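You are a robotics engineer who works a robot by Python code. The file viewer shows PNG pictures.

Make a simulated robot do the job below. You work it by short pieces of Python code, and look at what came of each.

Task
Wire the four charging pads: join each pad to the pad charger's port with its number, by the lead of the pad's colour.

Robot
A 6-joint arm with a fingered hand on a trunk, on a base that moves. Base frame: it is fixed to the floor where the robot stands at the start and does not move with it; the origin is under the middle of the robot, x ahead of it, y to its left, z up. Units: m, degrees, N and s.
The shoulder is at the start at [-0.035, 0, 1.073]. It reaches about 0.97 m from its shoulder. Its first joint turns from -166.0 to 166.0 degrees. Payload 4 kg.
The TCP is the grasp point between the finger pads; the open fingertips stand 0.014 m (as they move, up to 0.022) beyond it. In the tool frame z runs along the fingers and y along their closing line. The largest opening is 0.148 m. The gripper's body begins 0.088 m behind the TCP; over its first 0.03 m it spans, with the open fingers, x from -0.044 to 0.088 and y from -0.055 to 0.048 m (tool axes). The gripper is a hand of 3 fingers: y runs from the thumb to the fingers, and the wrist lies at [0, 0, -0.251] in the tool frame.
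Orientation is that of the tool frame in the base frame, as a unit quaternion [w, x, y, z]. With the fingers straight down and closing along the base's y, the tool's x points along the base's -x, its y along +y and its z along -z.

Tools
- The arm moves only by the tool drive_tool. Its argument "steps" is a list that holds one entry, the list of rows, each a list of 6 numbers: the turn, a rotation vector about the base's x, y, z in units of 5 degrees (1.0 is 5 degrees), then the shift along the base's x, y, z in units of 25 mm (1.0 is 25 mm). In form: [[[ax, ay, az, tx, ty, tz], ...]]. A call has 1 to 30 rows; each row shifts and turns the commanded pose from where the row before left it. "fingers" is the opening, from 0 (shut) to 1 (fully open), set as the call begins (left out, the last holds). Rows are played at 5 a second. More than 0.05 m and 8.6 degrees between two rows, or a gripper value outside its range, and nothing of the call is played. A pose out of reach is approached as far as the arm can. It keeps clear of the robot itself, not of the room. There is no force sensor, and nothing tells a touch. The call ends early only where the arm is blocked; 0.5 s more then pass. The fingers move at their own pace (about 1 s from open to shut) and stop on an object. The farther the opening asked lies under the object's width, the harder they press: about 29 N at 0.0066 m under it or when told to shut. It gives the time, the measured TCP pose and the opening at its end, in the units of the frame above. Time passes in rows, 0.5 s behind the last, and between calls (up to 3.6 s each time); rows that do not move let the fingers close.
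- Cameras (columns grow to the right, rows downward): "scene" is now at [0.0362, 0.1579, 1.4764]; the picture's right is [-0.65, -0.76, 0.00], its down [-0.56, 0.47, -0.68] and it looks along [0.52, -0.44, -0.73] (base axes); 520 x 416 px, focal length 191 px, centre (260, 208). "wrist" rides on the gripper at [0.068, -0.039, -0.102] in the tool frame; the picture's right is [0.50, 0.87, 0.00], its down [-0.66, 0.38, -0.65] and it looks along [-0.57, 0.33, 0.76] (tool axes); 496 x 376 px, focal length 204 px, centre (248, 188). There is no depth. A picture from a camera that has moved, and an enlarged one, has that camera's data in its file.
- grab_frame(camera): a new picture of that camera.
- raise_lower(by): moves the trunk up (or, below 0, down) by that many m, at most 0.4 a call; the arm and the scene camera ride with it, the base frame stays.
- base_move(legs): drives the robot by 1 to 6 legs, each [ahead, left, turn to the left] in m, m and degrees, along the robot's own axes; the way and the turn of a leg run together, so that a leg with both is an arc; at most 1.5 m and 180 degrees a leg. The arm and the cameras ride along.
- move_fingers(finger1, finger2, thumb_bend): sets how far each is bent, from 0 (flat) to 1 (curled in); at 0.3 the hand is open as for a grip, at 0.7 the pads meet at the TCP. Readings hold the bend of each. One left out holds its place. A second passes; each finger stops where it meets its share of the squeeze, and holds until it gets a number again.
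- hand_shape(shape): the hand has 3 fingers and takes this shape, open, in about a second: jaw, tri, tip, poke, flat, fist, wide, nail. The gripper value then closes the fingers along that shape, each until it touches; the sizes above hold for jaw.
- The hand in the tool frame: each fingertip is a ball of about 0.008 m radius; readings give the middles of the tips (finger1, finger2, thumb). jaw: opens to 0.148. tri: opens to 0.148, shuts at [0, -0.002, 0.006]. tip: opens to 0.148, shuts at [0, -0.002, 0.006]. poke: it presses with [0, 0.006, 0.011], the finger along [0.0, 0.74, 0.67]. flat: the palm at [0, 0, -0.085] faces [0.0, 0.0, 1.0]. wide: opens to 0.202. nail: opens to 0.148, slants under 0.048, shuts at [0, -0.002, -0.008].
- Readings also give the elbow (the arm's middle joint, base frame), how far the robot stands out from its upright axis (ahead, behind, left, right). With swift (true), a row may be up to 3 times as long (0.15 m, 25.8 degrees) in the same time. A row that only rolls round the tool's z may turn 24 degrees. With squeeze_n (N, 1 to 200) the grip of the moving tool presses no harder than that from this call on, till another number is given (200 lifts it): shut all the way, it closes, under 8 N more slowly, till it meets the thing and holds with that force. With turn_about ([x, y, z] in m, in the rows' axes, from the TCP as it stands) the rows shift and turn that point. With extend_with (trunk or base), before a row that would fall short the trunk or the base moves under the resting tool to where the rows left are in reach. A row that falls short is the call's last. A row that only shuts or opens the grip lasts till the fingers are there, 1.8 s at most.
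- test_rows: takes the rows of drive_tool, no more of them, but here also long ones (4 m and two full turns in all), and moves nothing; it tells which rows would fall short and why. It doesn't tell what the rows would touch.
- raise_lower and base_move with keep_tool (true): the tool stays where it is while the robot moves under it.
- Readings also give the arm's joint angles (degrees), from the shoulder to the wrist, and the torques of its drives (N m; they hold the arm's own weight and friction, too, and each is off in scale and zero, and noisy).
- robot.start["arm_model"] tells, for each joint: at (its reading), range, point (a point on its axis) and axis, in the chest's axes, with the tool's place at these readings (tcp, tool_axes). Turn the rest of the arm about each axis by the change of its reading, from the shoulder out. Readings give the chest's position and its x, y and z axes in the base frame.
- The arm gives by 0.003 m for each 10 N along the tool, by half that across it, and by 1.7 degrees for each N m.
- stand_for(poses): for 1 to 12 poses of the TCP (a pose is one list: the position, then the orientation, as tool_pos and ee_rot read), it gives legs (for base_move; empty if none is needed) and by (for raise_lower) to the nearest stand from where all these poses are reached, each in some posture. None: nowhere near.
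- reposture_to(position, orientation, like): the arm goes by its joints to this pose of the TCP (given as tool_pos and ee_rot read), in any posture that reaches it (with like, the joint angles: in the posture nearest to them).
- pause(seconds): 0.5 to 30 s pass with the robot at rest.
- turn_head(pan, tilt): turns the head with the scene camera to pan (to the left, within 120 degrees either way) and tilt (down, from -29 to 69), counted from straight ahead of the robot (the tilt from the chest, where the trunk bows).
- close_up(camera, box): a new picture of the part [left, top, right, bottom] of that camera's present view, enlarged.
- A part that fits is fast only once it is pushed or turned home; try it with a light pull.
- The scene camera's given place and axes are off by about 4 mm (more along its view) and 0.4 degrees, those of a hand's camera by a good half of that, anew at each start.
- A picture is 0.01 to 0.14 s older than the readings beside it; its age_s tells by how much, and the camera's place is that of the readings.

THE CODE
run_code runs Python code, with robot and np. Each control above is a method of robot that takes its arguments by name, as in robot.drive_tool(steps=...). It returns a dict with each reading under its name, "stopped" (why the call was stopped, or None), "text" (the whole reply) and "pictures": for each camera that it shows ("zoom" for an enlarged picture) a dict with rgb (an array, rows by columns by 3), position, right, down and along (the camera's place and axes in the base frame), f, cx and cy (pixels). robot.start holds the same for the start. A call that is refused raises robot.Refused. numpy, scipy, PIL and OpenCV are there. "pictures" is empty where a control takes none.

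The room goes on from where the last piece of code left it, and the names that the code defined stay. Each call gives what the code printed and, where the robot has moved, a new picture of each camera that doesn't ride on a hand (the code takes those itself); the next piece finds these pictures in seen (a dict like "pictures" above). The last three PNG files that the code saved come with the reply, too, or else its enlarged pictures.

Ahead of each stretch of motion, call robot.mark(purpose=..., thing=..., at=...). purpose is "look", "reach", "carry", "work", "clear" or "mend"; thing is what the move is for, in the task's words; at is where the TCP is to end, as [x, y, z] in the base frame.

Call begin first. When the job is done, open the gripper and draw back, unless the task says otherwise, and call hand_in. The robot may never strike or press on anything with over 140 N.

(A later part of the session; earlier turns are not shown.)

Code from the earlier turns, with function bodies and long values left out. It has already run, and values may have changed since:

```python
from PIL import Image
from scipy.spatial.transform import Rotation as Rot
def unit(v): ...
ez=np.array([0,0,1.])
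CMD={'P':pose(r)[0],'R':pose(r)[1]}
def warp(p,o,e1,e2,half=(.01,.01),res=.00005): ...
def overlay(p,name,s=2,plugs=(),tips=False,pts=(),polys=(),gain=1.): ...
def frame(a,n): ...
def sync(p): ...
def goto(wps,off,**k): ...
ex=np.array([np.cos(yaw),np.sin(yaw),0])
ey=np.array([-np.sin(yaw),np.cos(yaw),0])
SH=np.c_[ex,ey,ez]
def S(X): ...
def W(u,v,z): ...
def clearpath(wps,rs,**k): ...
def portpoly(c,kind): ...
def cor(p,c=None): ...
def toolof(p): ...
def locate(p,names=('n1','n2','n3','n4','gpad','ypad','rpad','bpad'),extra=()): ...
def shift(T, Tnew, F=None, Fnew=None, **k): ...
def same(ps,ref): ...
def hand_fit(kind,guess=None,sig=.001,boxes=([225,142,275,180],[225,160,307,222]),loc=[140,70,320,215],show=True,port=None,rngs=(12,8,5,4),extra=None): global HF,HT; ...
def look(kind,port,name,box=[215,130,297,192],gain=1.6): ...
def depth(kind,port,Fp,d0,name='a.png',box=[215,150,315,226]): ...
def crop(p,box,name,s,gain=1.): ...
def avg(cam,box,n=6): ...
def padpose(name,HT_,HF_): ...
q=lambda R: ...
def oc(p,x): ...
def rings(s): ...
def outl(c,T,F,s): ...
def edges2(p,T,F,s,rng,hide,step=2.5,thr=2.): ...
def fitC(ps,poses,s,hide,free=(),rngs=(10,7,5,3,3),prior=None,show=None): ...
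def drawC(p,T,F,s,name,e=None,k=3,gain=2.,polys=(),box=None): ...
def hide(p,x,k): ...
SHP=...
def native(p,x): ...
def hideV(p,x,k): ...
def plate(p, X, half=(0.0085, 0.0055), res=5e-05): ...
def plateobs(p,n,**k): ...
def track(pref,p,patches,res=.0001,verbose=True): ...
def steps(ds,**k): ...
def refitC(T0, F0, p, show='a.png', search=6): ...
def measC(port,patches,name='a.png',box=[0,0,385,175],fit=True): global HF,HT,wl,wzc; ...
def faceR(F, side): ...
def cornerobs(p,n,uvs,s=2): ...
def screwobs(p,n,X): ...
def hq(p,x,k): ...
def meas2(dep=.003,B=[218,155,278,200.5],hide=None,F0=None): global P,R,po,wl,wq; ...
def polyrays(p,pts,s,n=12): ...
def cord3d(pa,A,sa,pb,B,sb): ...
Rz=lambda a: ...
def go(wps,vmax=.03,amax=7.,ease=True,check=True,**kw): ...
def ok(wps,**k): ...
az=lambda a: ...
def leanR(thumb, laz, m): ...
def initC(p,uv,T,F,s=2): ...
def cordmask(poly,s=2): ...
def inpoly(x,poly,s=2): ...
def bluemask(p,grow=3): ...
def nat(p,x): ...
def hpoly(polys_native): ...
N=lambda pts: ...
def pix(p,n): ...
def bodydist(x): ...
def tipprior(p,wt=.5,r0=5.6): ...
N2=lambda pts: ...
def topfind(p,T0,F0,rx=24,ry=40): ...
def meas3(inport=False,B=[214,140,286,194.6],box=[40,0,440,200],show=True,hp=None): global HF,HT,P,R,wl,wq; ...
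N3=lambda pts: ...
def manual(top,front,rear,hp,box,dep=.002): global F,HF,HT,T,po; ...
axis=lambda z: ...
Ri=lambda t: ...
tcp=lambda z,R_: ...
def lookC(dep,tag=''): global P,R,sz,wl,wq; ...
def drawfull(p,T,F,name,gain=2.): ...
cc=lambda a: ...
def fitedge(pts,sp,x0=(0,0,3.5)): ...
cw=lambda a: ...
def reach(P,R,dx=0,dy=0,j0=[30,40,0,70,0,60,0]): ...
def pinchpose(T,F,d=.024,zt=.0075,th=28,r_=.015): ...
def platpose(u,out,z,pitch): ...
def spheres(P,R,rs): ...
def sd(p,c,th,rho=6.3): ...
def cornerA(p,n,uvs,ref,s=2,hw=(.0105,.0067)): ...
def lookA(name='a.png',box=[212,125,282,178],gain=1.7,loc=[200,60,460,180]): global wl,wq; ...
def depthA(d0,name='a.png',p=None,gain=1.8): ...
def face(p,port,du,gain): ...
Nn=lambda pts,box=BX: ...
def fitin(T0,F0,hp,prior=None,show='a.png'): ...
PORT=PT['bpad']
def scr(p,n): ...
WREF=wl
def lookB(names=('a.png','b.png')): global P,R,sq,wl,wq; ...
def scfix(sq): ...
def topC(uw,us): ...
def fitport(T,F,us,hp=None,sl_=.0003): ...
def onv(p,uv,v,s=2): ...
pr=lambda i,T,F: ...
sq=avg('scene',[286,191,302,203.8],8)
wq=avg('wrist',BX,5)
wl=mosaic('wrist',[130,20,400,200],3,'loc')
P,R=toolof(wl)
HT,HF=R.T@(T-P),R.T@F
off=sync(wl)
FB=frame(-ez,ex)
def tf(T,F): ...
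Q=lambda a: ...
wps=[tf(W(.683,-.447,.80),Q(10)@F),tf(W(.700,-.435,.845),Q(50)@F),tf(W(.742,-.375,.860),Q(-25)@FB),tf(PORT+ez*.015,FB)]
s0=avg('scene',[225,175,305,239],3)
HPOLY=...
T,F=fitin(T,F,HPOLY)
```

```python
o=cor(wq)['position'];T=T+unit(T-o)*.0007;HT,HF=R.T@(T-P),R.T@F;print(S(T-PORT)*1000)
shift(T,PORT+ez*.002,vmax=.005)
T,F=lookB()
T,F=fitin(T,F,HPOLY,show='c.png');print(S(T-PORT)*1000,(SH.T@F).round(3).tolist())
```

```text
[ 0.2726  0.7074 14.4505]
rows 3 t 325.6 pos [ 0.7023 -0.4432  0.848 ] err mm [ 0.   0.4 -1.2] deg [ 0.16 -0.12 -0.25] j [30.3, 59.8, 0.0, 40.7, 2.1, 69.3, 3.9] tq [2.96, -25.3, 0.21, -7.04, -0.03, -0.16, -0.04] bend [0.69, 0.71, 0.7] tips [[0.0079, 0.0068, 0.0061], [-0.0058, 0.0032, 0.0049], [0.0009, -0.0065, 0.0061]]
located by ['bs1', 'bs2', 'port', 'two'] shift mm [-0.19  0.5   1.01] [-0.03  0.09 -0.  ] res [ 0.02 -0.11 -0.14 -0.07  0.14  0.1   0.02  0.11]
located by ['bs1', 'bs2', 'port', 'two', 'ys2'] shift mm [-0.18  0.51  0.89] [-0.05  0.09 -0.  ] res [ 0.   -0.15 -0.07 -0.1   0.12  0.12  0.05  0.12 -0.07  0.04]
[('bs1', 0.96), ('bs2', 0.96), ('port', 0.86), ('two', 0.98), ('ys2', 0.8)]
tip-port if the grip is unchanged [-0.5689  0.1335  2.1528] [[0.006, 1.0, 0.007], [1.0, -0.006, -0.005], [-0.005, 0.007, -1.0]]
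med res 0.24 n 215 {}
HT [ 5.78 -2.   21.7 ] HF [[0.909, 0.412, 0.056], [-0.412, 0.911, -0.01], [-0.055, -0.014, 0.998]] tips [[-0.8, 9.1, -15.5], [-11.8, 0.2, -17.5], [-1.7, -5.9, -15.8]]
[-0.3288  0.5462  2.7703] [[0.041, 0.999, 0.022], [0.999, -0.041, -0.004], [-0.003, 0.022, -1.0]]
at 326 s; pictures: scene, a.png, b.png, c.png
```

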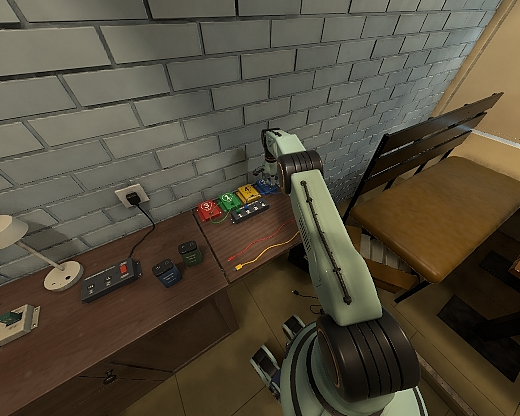

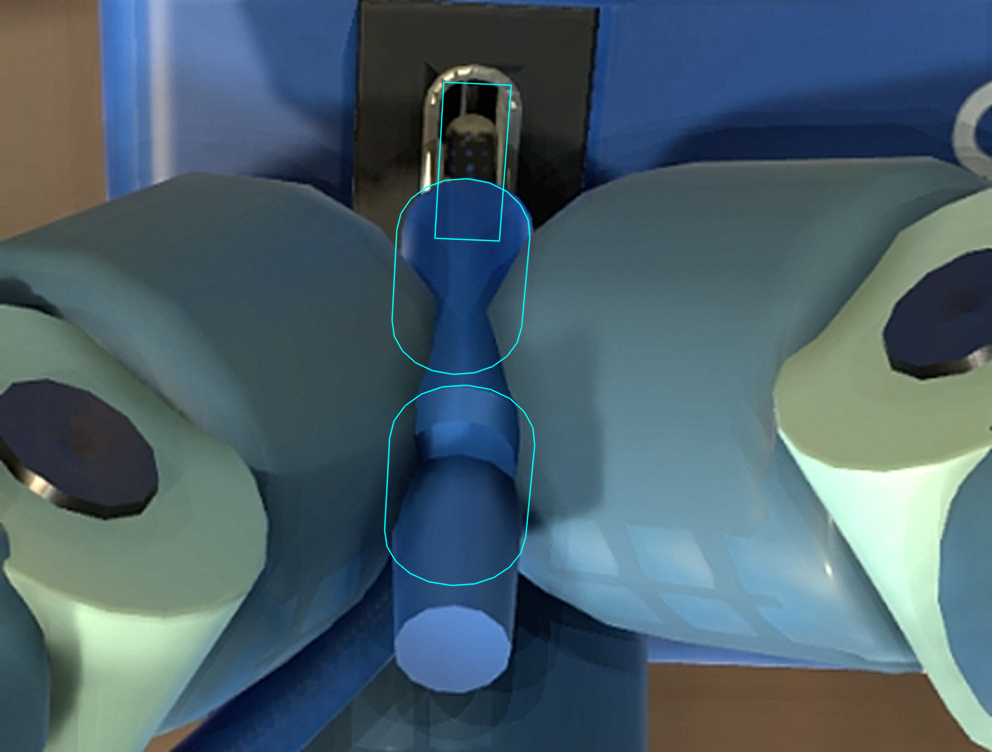

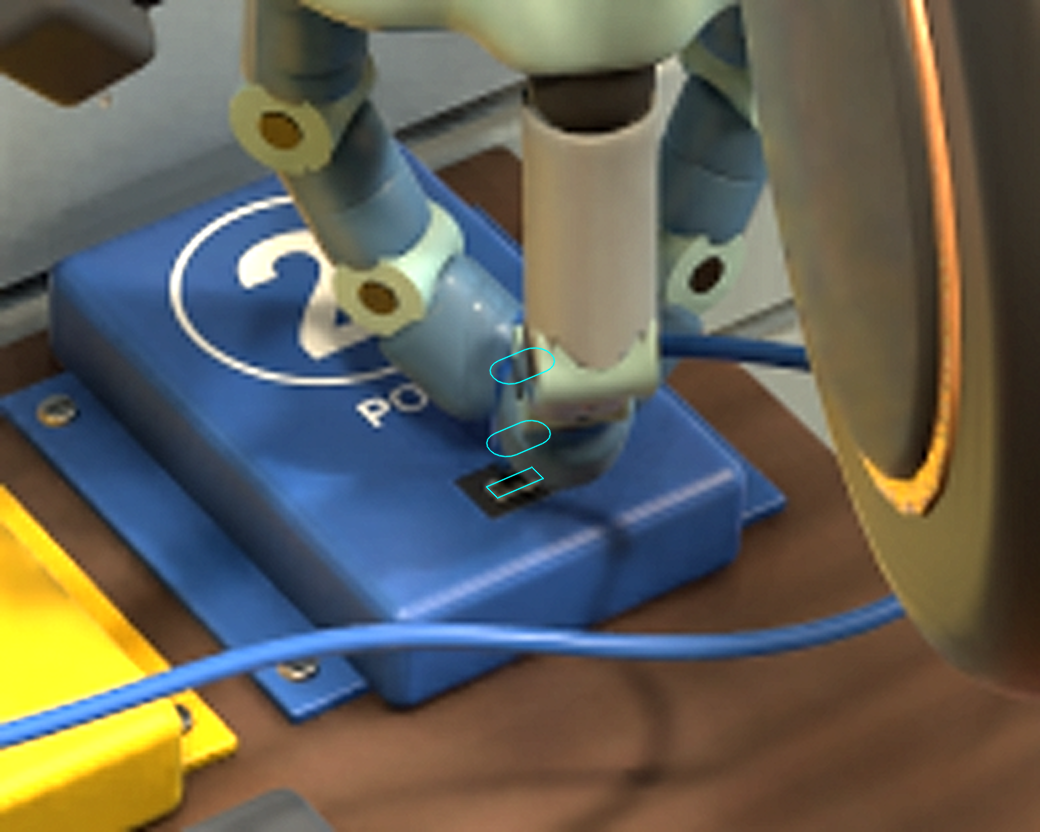

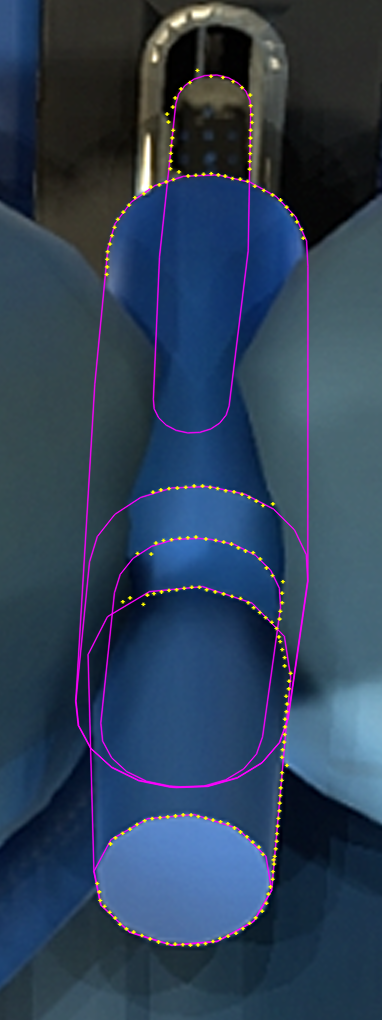

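```python
robot.mark(purpose='work',thing='blue lead, small plug into the blue pad',at=[float(x) for x in tf(PORT-ez*.007,FB)[0]])
HT,HF=R.T@(T+unit(T-cor(wq)['position'])*.0006-P),R.T@F
steps([ex*.0003-ez*.002,-ez*.0015,-ez*.0012])
T,F=lookB()
T,F=fitin(T,F,HPOLY,show='c.png');print(S(T-PORT)*1000,(SH.T@F).round(3).tolist())
```

```text
None t 326.3 [0.7029, -0.4433, 0.8456] tq [3.24, -21.43, 0.03, -5.41, -0.01, -0.03, 0.03] tips [[0.0079, 0.0068, 0.0061], [-0.0058, 0.0032, 0.0049], [0.0009, -0.0065, 0.0061]]
located by ['bs1', 'bs2', 'port', 'two'] shift mm [-0.85  1.24  1.65] [-0.02  0.1   0.04] res [ 0.01 -0.09 -0.13 -0.1   0.15  0.11 -0.    0.12]
located by ['bs1', 'bs2', 'port', 'two', 'ys2'] shift mm [-0.85  1.26  1.55] [-0.05  0.11  0.04] res [ 0.   -0.13 -0.05 -0.12  0.11  0.14  0.04  0.11 -0.08  0.03]
[('bs1', 0.95), ('bs2', 0.96), ('port', 0.79), ('two', 0.97), ('ys2', 0.73)]
tip-port if the grip is unchanged [0.0008 0.3651 0.1315] [[0.035, 0.999, 0.022], [0.999, -0.034, -0.012], [-0.011, 0.022, -1.0]]
med res 0.26 n 215 {}
HT [ 5.59 -2.24 20.85] HF [[0.906, 0.42, 0.046], [-0.42, 0.907, -0.027], [-0.053, 0.005, 0.999]] tips [[-0.9, 9.1, -14.9], [-11.8, 0.1, -16.6], [-1.7, -5.9, -14.8]]
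[-0.3208  0.694   1.4723] [[0.027, 1.0, 0.003], [1.0, -0.027, -0.013], [-0.013, 0.003, -1.0]]
at 326 s; pictures: scene, a.png, b.png, c.png
```

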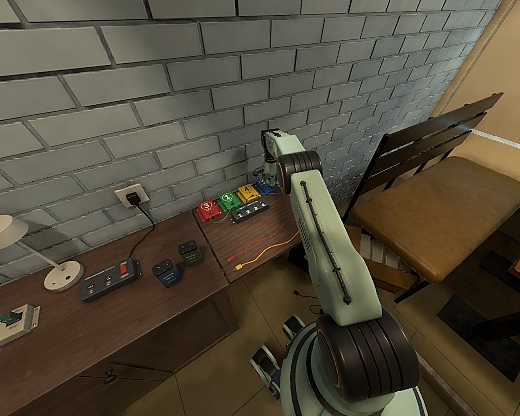

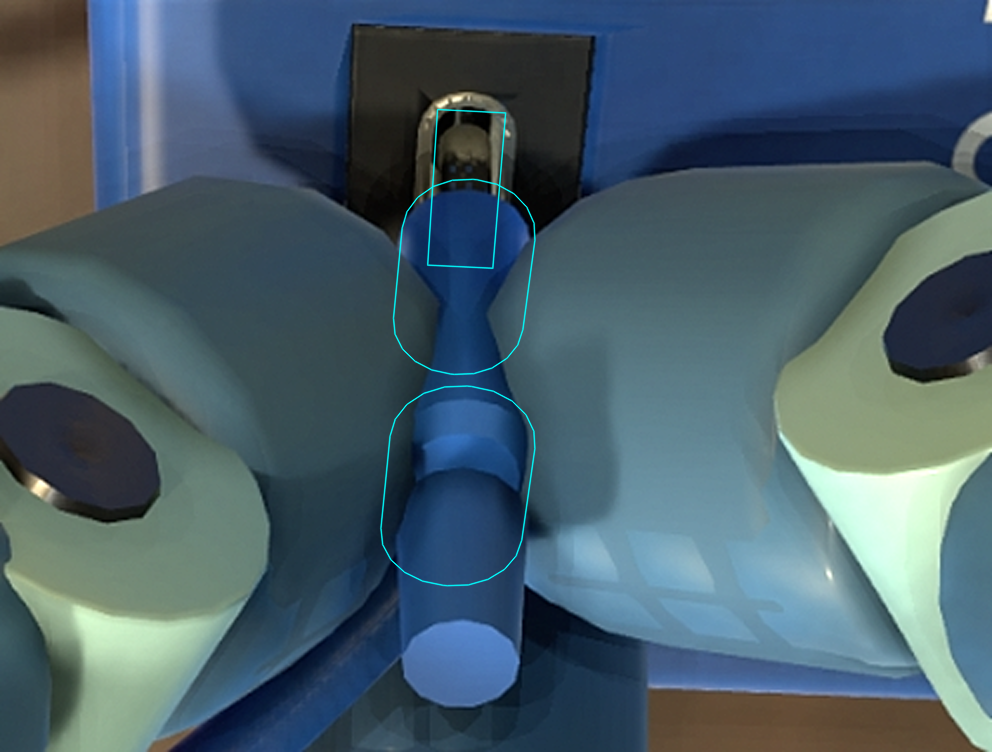

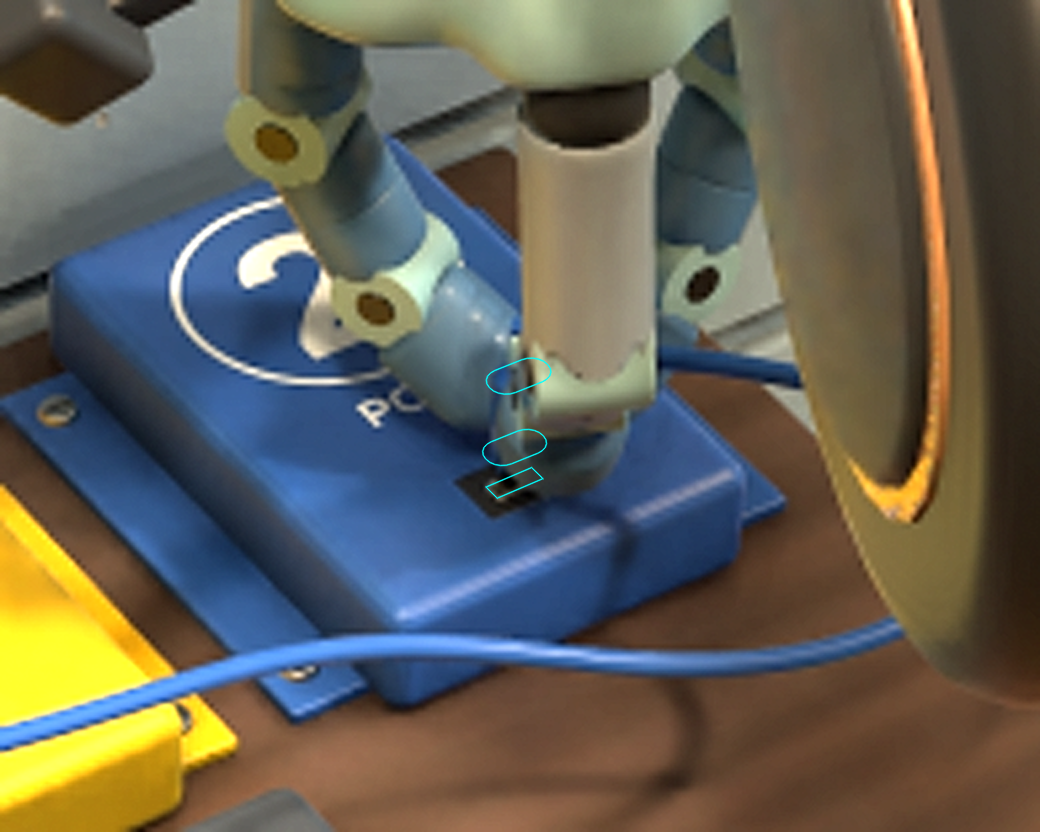

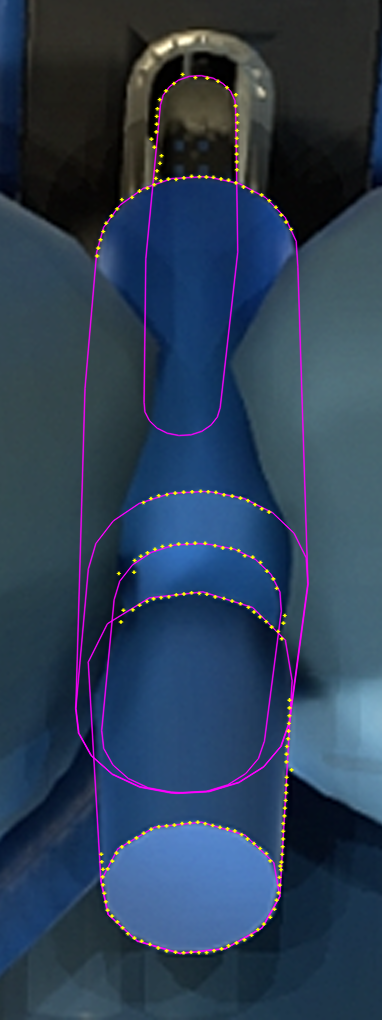

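```python
scfix(sq)
drawC(sq,T,F,SHP,'b.png',k=8,gain=2.8,polys=[portpoly(PORT,'C')])
z=avg('wrist',[238,141,258,156.2],6);same([z],wl);overlay(z,'a.png',2,gain=3.5,polys=[portpoly(PORT,'C')])
A=warp(WREF,PORT,-ex,-ey,(.009,.011),.00003);Image.fromarray(np.clip(A*2.5,0,255).astype(np.uint8)).save('c.png');print(A.shape,S(cor(WREF)['position']-PORT),S(cor(wl)['position']-PORT))
```

```text
located by ['s', 's'] shift mm [ 0.18  0.01 -0.06] [-0.03  0.03  0.03] res [ 0.04  0.06 -0.05 -0.06]
(733, 599, 3) [-0.0126  0.0597  0.144 ] [-0.0053  0.0794  0.1166]
at 326 s; pictures: b.png, a.png, c.png
```

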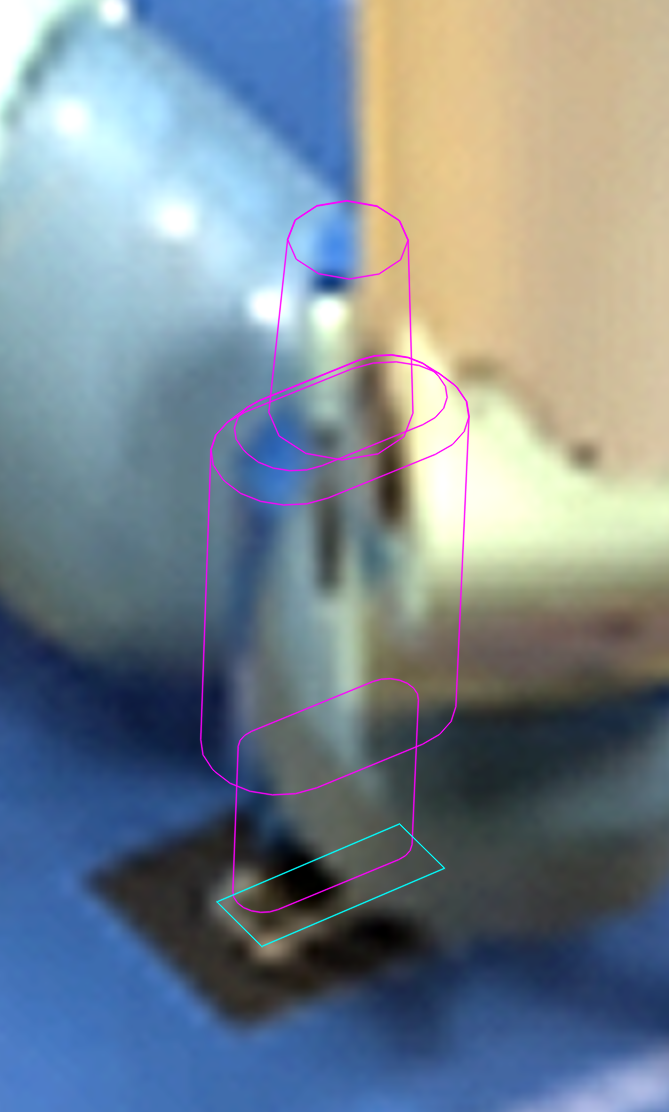

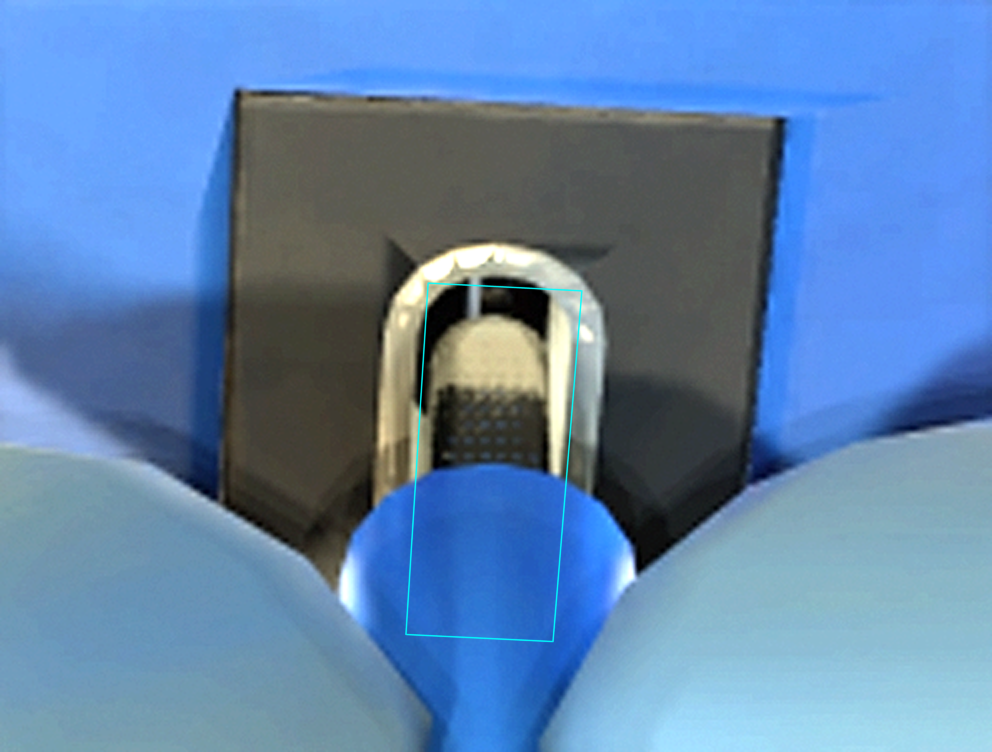

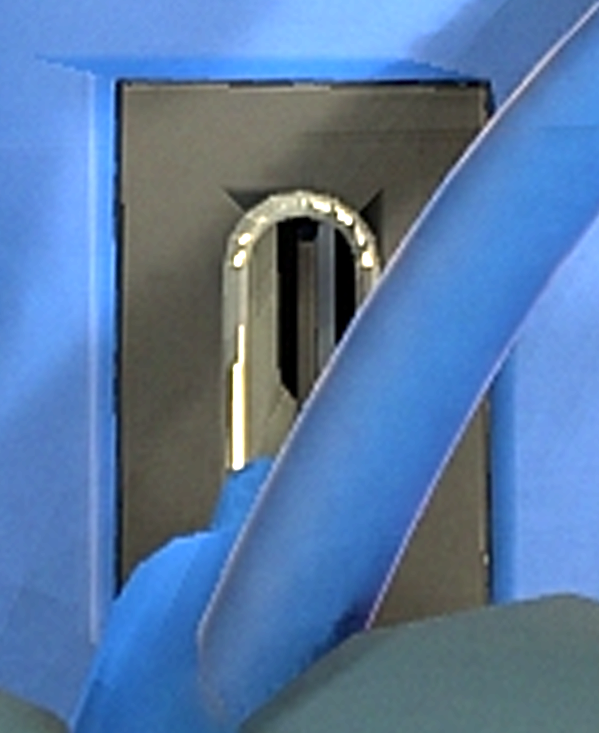

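```python
steps([ez*.002,ez*.0012+ey*.0007])
T,F=lookB()
T,F=fitin(T,F,HPOLY,show='c.png');print(S(T-PORT)*1000,(SH.T@F).round(3).tolist())
z=avg('wrist',[232,136,263,159.5],6);same([z],wl);overlay(z,'b.png',2,gain=3.5,polys=[portpoly(PORT,'C')])
```

```text
None t 327.0 [0.7027, -0.443, 0.8454] tq [2.66, -24.44, 0.31, -6.67, 0.02, 0.02, -0.01] tips [[0.0073, 0.0064, 0.0059], [-0.0058, 0.0032, 0.0049], [0.0009, -0.0065, 0.0061]]
located by ['bs1', 'bs2', 'port', 'two'] shift mm [-0.18  0.32  2.06] [-0.04  0.1   0.01] res [ 0.01 -0.11 -0.14 -0.1   0.17  0.1  -0.    0.14]
located by ['bs1', 'bs2', 'port', 'two', 'ys2'] shift mm [-0.18  0.33  1.95] [-0.06  0.1   0.02] res [ 0.   -0.15 -0.05 -0.13  0.12  0.14  0.04  0.12 -0.08  0.05]
[('bs1', 0.95), ('bs2', 0.96), ('port', 0.78), ('two', 0.98), ('ys2', 0.74)]
tip-port if the grip is unchanged [-0.6681  0.7573  0.6741] [[0.035, 0.999, 0.022], [0.999, -0.035, -0.011], [-0.01, 0.022, -1.0]]
med res 0.25 n 211 {}
HT [ 5.49 -1.59 21.47] HF [[0.924, 0.38, 0.043], [-0.38, 0.925, 0.012], [-0.035, -0.027, 0.999]] tips [[-0.8, 8.5, -15.4], [-11.7, 0.6, -17.0], [-1.8, -5.9, -15.6]]
[-0.4534  0.6698  1.4294] [[0.07, 0.997, 0.036], [0.997, -0.069, -0.032], [-0.03, 0.038, -0.999]]
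at 327 s; pictures: scene, a.png, c.png, b.png
```

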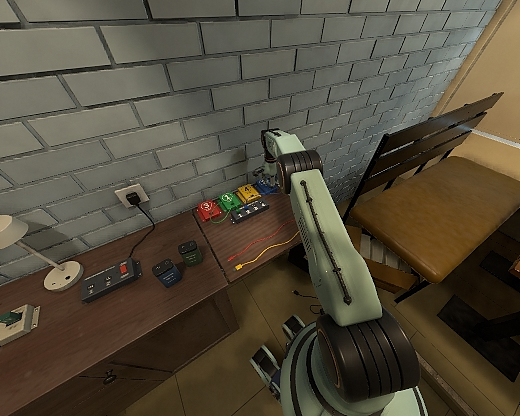

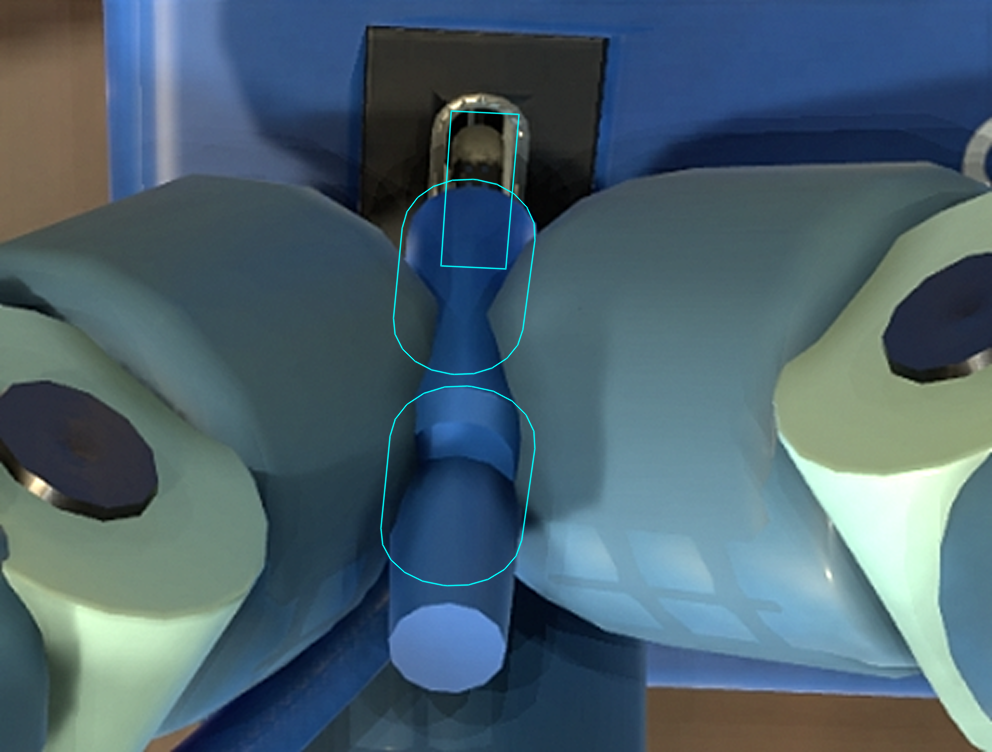

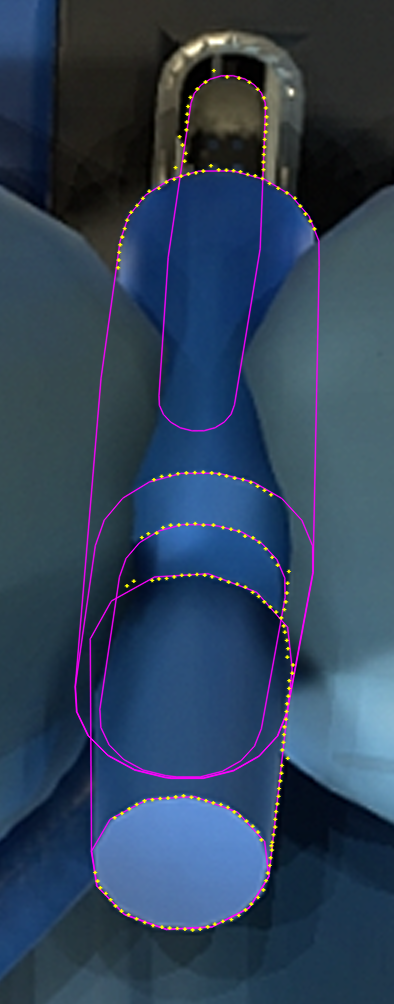

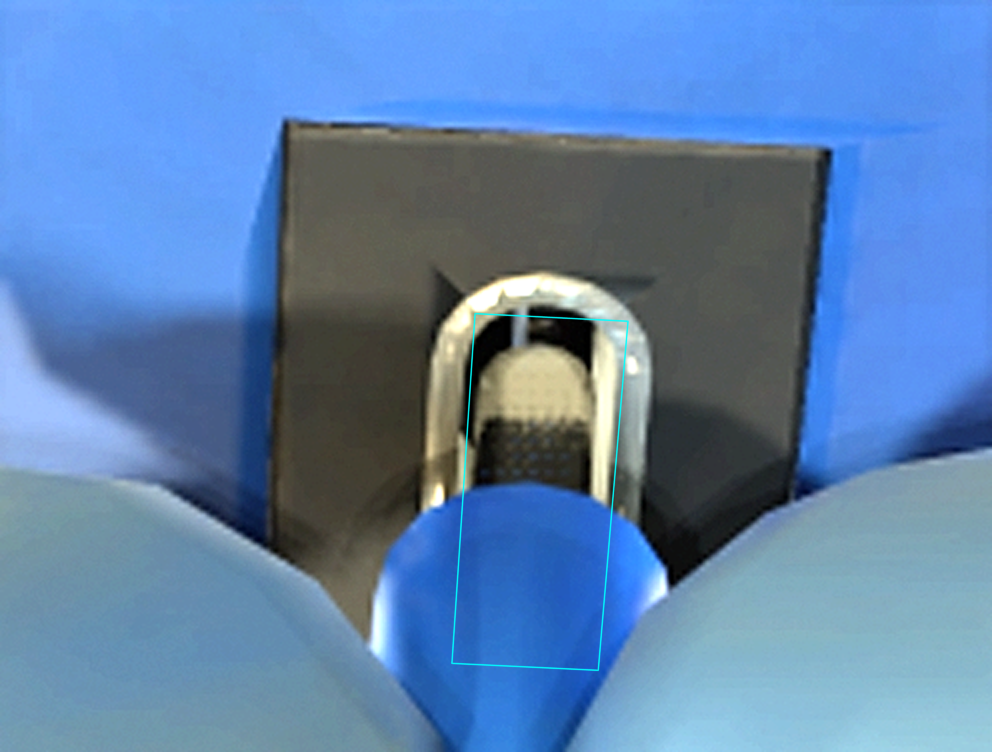

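```python
T=T+unit(T-cor(wq)['position'])*.0017;HT,HF=R.T@(T-P),R.T@F;print(S(T-PORT)*1000)
Qc=Rot.from_matrix(FB@F.T).as_rotvec();Qc[2]*=.5;Qc=Rot.from_rotvec(Qc).as_matrix();arm=CMD['R']@HT
P1=CMD['P']+ez*.0018
go([(P1,CMD['R']),(P1+ey*.0006+ex*.0001+arm-Qc@arm,Qc@CMD['R'])],vmax=.002,amax=3)
T,F=lookB()
T,F=fitin(T,F,HPOLY,show='c.png');print(S(T-PORT)*1000,(SH.T@F).round(3).tolist())
z=avg('wrist',[232,136,263,159.5],6);same([z],wl);overlay(z,'b.png',2,gain=3.5,polys=[portpoly(PORT,'C')])
```

```text
[-0.3877 -0.288   0.0264]
rows 3 t 327.8 pos [ 0.7042 -0.4433  0.8474] err mm [ 0.5 -0.1 -2. ] deg [-0.22 -0.38 -0.05] j [30.5, 63.3, 0.0, 33.5, 2.7, 75.1, 1.3] tq [3.14, -25.68, 0.17, -7.55, 0.05, 0.0, -0.04] bend [0.69, 0.71, 0.7] tips [[0.0082, 0.006, 0.0068], [-0.0058, 0.0032, 0.0049], [0.0009, -0.0065, 0.0061]]
located by ['bs1', 'bs2', 'port', 'two', 'ys2'] shift mm [-1.24  1.93  1.76] [-0.03  0.08 -0.03] res [ 0.   -0.14 -0.08 -0.08  0.13  0.08  0.02  0.15 -0.04  0.01]
located by ['bs1', 'bs2', 'port', 'two', 'ys2'] shift mm [-1.25  1.89  1.76] [-0.02  0.07 -0.03] res [ 0.01 -0.14 -0.06 -0.07  0.09  0.13  0.02  0.07 -0.04  0.03]
[('bs1', 0.96), ('bs2', 0.97), ('port', 0.63), ('two', 0.91), ('ys2', 0.8)]
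tip-port if the grip is unchanged [0.4154 0.5242 1.6284] [[0.037, 0.999, 0.005], [0.999, -0.037, -0.001], [-0.001, 0.005, -1.0]]
med res 0.25 n 217 {}
HT [ 5.78 -2.27 21.38] HF [[0.913, 0.405, 0.05], [-0.404, 0.914, -0.019], [-0.054, -0.003, 0.999]] tips [[-0.4, 8.6, -14.6], [-11.9, 0.4, -17.1], [-1.9, -5.8, -15.4]]
[-0.1296  1.9855  3.1382] [[0.011, 1.0, -0.02], [1.0, -0.01, 0.018], [0.018, -0.02, -1.0]]
at 328 s; pictures: scene, a.png, c.png, b.png
```

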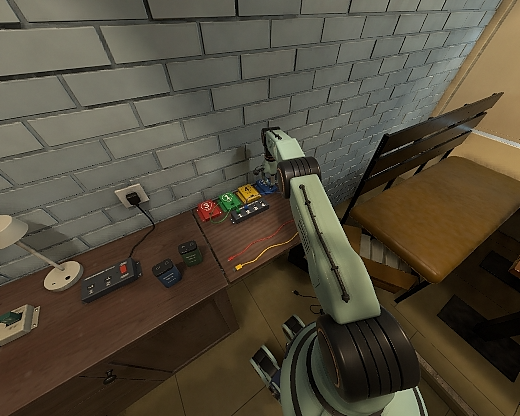

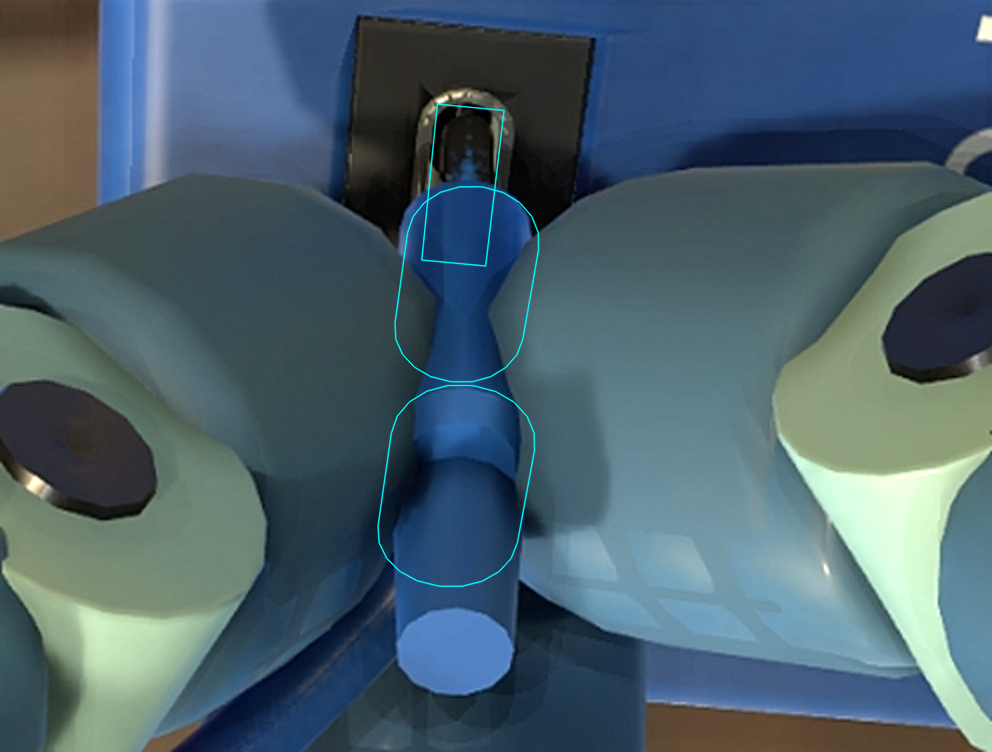

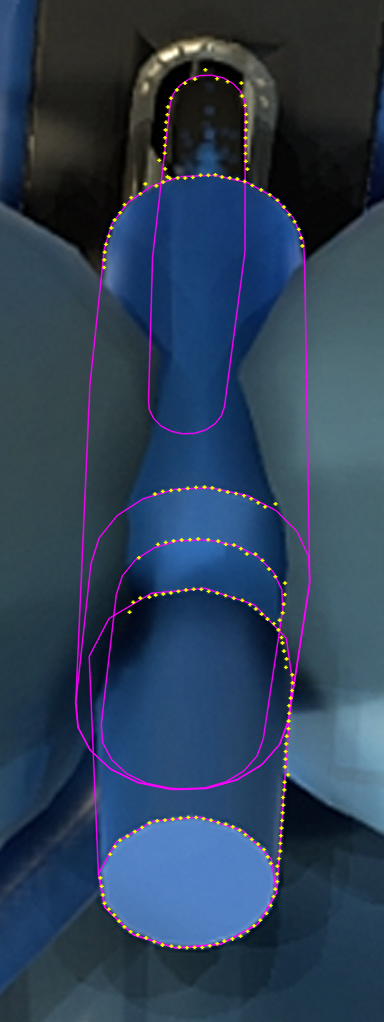

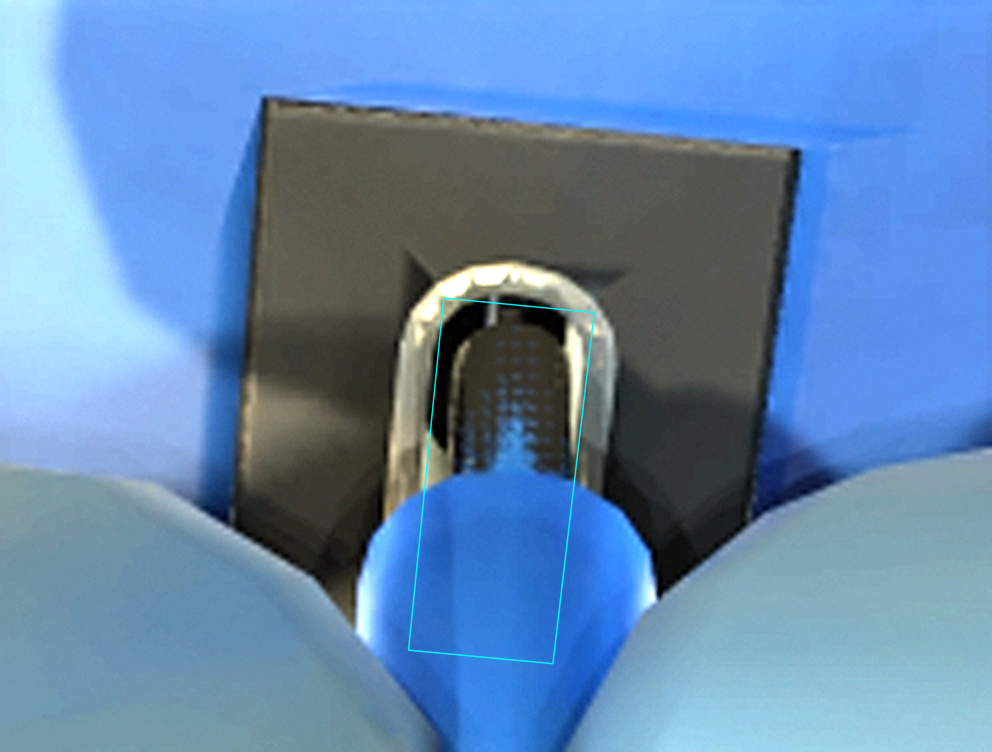

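```python
T=T+unit(T-cor(wq)['position'])*.0017;HT,HF=R.T@(T-P),R.T@F
steps([-ey*.0007-ex*.0001-ez*.001,-ez*.0012])
def lk():
    global T,F,z
    T,F=lookB()
    T,F=fitin(T,F,HPOLY,show='c.png');print('raw',S(T-PORT)*1000,(SH.T@F).round(3).tolist())
    z=avg('wrist',[232,136,263,159.5],6);same([z],wl);overlay(z,'b.png',2,gain=3.5,polys=[portpoly(PORT,'C')])
lk()
```

```text
None t 328.5 [0.7043, -0.4423, 0.8472] tq [2.84, -24.71, 0.06, -7.6, 0.01, -0.05, 0.0] tips [[0.0082, 0.006, 0.0068], [-0.0058, 0.0032, 0.0049], [0.0009, -0.0065, 0.0061]]
located by ['bs1', 'bs2', 'port', 'two', 'ys2'] shift mm [0.03 1.   1.12] [-0.04  0.08  0.01] res [-0.01 -0.13 -0.06 -0.09  0.13  0.09  0.02  0.13 -0.06  0.03]
located by ['bs1', 'bs2', 'port', 'two', 'ys', 'ys2'] shift mm [0.11 1.1  1.2 ] [-0.05  0.11 -0.05] res [ 0.   -0.06 -0.07 -0.08  0.12  0.12  0.03  0.11  0.04 -0.09 -0.09  0.03]
[('bs1', 0.96), ('bs2', 0.96), ('port', 0.66), ('two', 0.89), ('ys', 0.73), ('ys2', 0.77)]
tip-port if the grip is unchanged [-0.2592  1.2757  0.9641] [[0.012, 1.0, -0.02], [1.0, -0.012, 0.018], [0.018, -0.021, -1.0]]
med res 0.26 n 219 {}
HT [ 5.79 -2.4  21.32] HF [[0.919, 0.391, 0.053], [-0.39, 0.92, -0.026], [-0.059, 0.003, 0.998]] tips [[-0.2, 8.6, -14.6], [-11.9, 0.6, -17.1], [-2.0, -5.7, -15.3]]
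raw [-0.4159  2.2434  2.4677] [[0.027, 0.999, -0.026], [0.999, -0.027, 0.023], [0.023, -0.026, -0.999]]
at 328 s; pictures: scene, a.png, c.png, b.png
```

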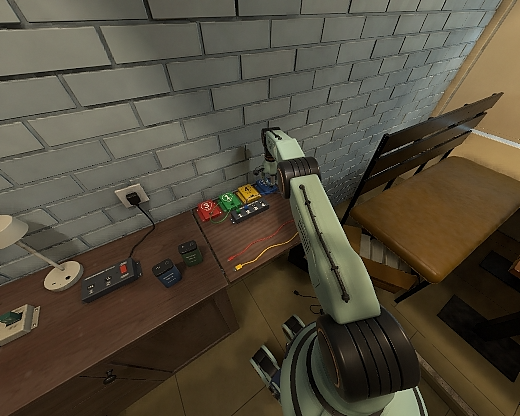

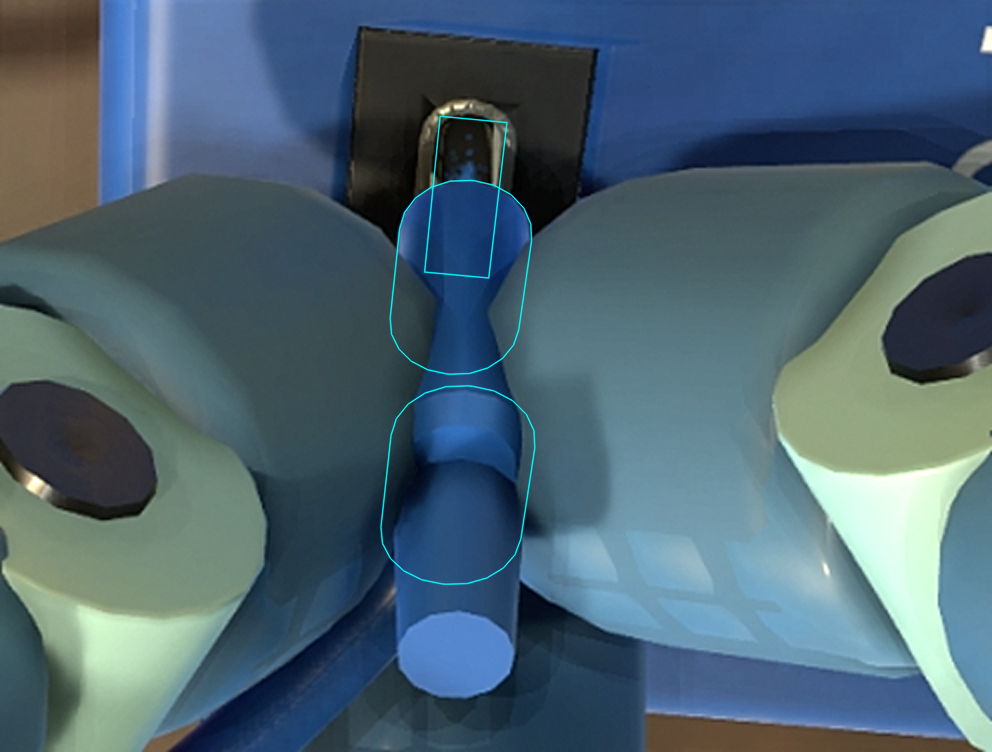

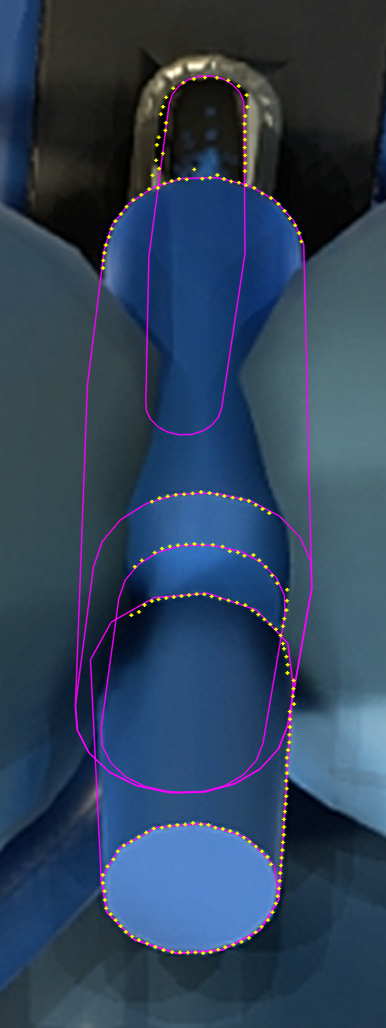

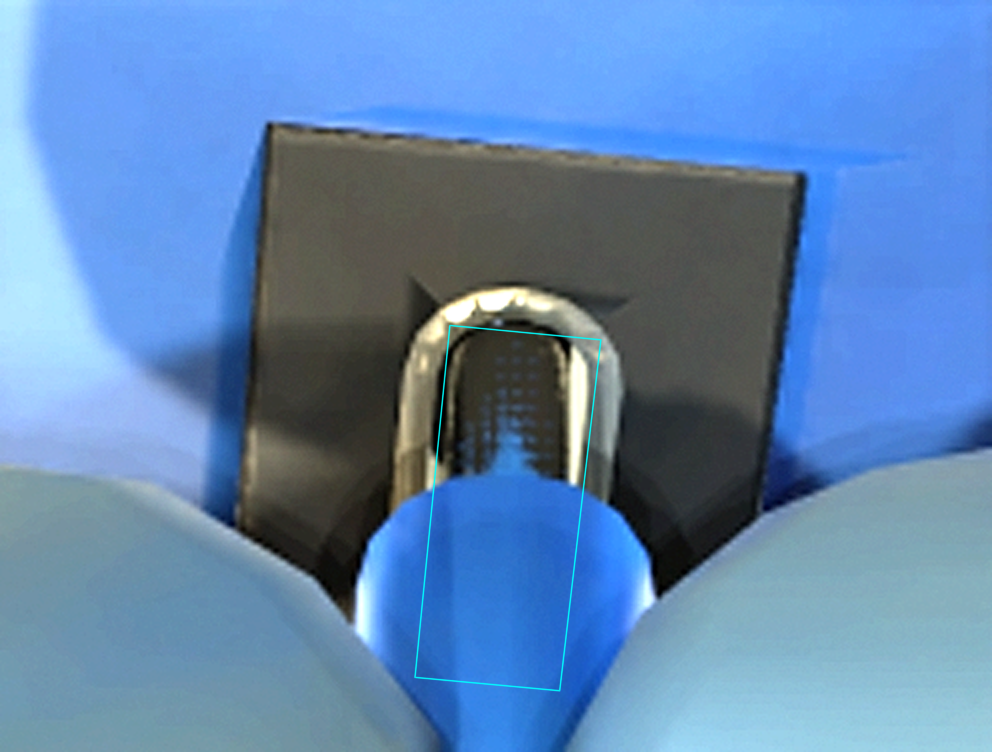

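```python
steps([-ey*.0009])
lk()
```

```text
None t 328.8 [0.7041, -0.4441, 0.847] tq [3.13, -25.01, 0.07, -7.26, -0.05, -0.21, -0.05] tips [[0.0082, 0.006, 0.0068], [-0.0058, 0.0032, 0.0049], [0.0009, -0.0065, 0.0061]]
located by ['bs1', 'bs2', 'port', 'two', 'ys2'] shift mm [-0.78  1.08  0.22] [-0.03  0.09 -0.01] res [ 0.   -0.15 -0.05 -0.1   0.11  0.13  0.03  0.09 -0.06  0.05]
located by ['bs1', 'bs2', 'port', 'two', 'ys2'] shift mm [-0.78  1.09  0.25] [-0.03  0.09 -0.01] res [ 0.01 -0.15 -0.06 -0.09  0.1   0.13  0.03  0.09 -0.06  0.03]
[('bs1', 0.97), ('bs2', 0.97), ('port', 0.72), ('two', 0.91), ('ys2', 0.76)]
tip-port if the grip is unchanged [ 0.2096 -0.1423  0.549 ] [[0.011, 1.0, -0.019], [1.0, -0.011, 0.018], [0.018, -0.019, -1.0]]
med res 0.26 n 234 {}
HT [ 6.73 -3.24 21.17] HF [[0.906, 0.412, 0.101], [-0.406, 0.911, -0.069], [-0.121, 0.022, 0.992]] tips [[-0.7, 8.7, -14.8], [-12.0, 0.4, -17.9], [-2.1, -5.7, -15.3]]
raw [-0.3242  2.0389  2.159 ] [[0.008, 0.999, -0.044], [0.996, -0.004, 0.085], [0.085, -0.044, -0.995]]
at 329 s; pictures: scene, a.png, c.png, b.png
```

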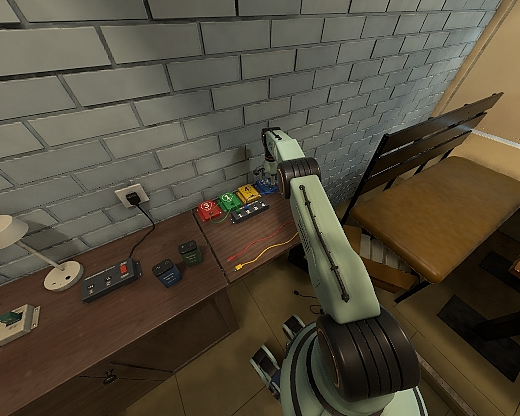

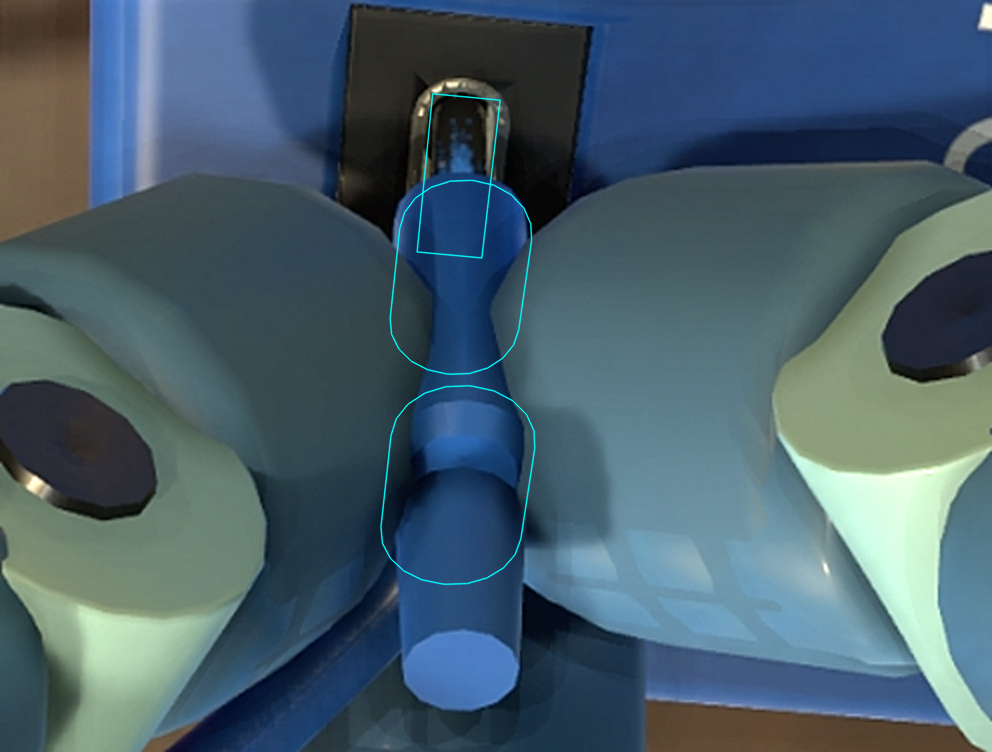

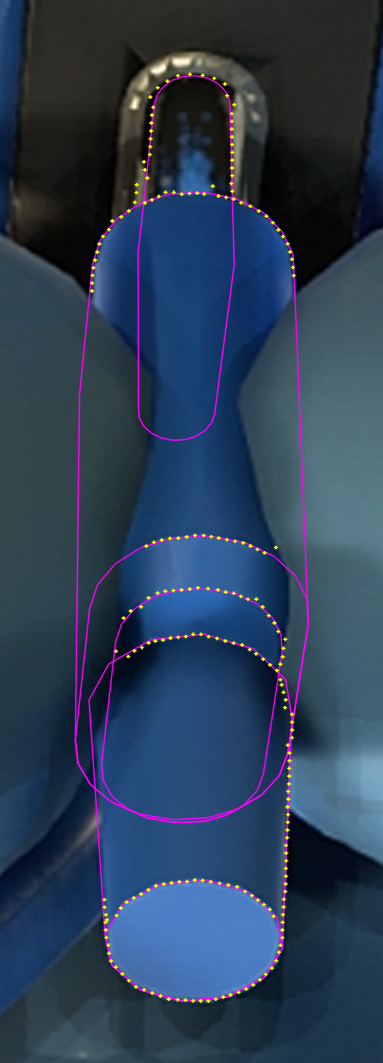

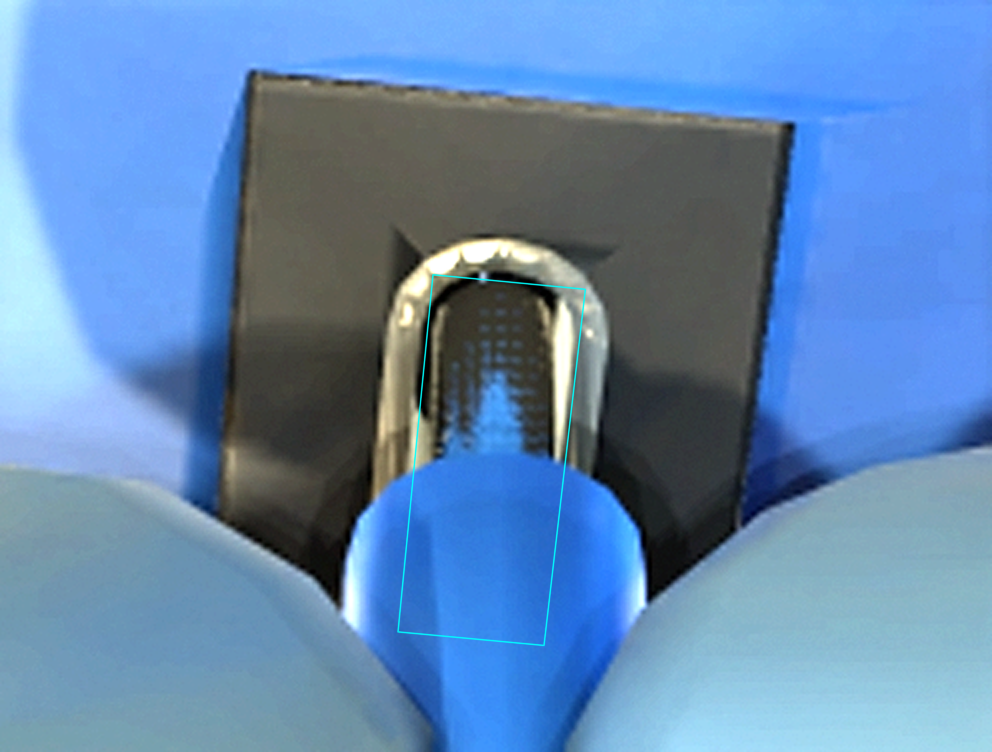

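```python
steps([ez*.0016-ex*.0003,[0,0,0]])
lk()
```

```text
None t 329.3 [0.7038, -0.4452, 0.8473] tq [3.27, -25.66, -0.15, -7.4, -0.04, -0.06, -0.03] tips [[0.0082, 0.006, 0.0068], [-0.0058, 0.0032, 0.0049], [0.0009, -0.0065, 0.0061]]
located by ['bs1', 'bs2', 'port', 'two'] shift mm [-0.36  0.21  1.59] [-0.03  0.11  0.06] res [-0.01 -0.09 -0.13 -0.1   0.16  0.11  0.01  0.1 ]
located by ['bs1', 'bs2', 'port', 'two', 'ys2'] shift mm [-0.35  0.23  1.5 ] [-0.06  0.12  0.06] res [-0.   -0.13 -0.07 -0.11  0.13  0.14  0.05  0.11 -0.07  0.02]
[('bs1', 0.97), ('bs2', 0.96), ('port', 0.84), ('two', 0.94), ('ys2', 0.75)]
tip-port if the grip is unchanged [-0.4139 -0.9053  1.3742] [[0.011, 1.0, -0.018], [1.0, -0.011, 0.018], [0.018, -0.018, -1.0]]
med res 0.25 n 220 {}
HT [ 6.18 -2.31 21.37] HF [[0.911, 0.407, 0.071], [-0.407, 0.913, -0.021], [-0.073, -0.009, 0.997]] tips [[-0.5, 8.5, -14.6], [-11.9, 0.3, -17.4], [-2.0, -5.8, -15.5]]
raw [-0.3289  0.3798  2.801 ] [[0.008, 1.0, -0.012], [0.999, -0.008, 0.038], [0.038, -0.012, -0.999]]
at 329 s; pictures: scene, a.png, c.png, b.png
```

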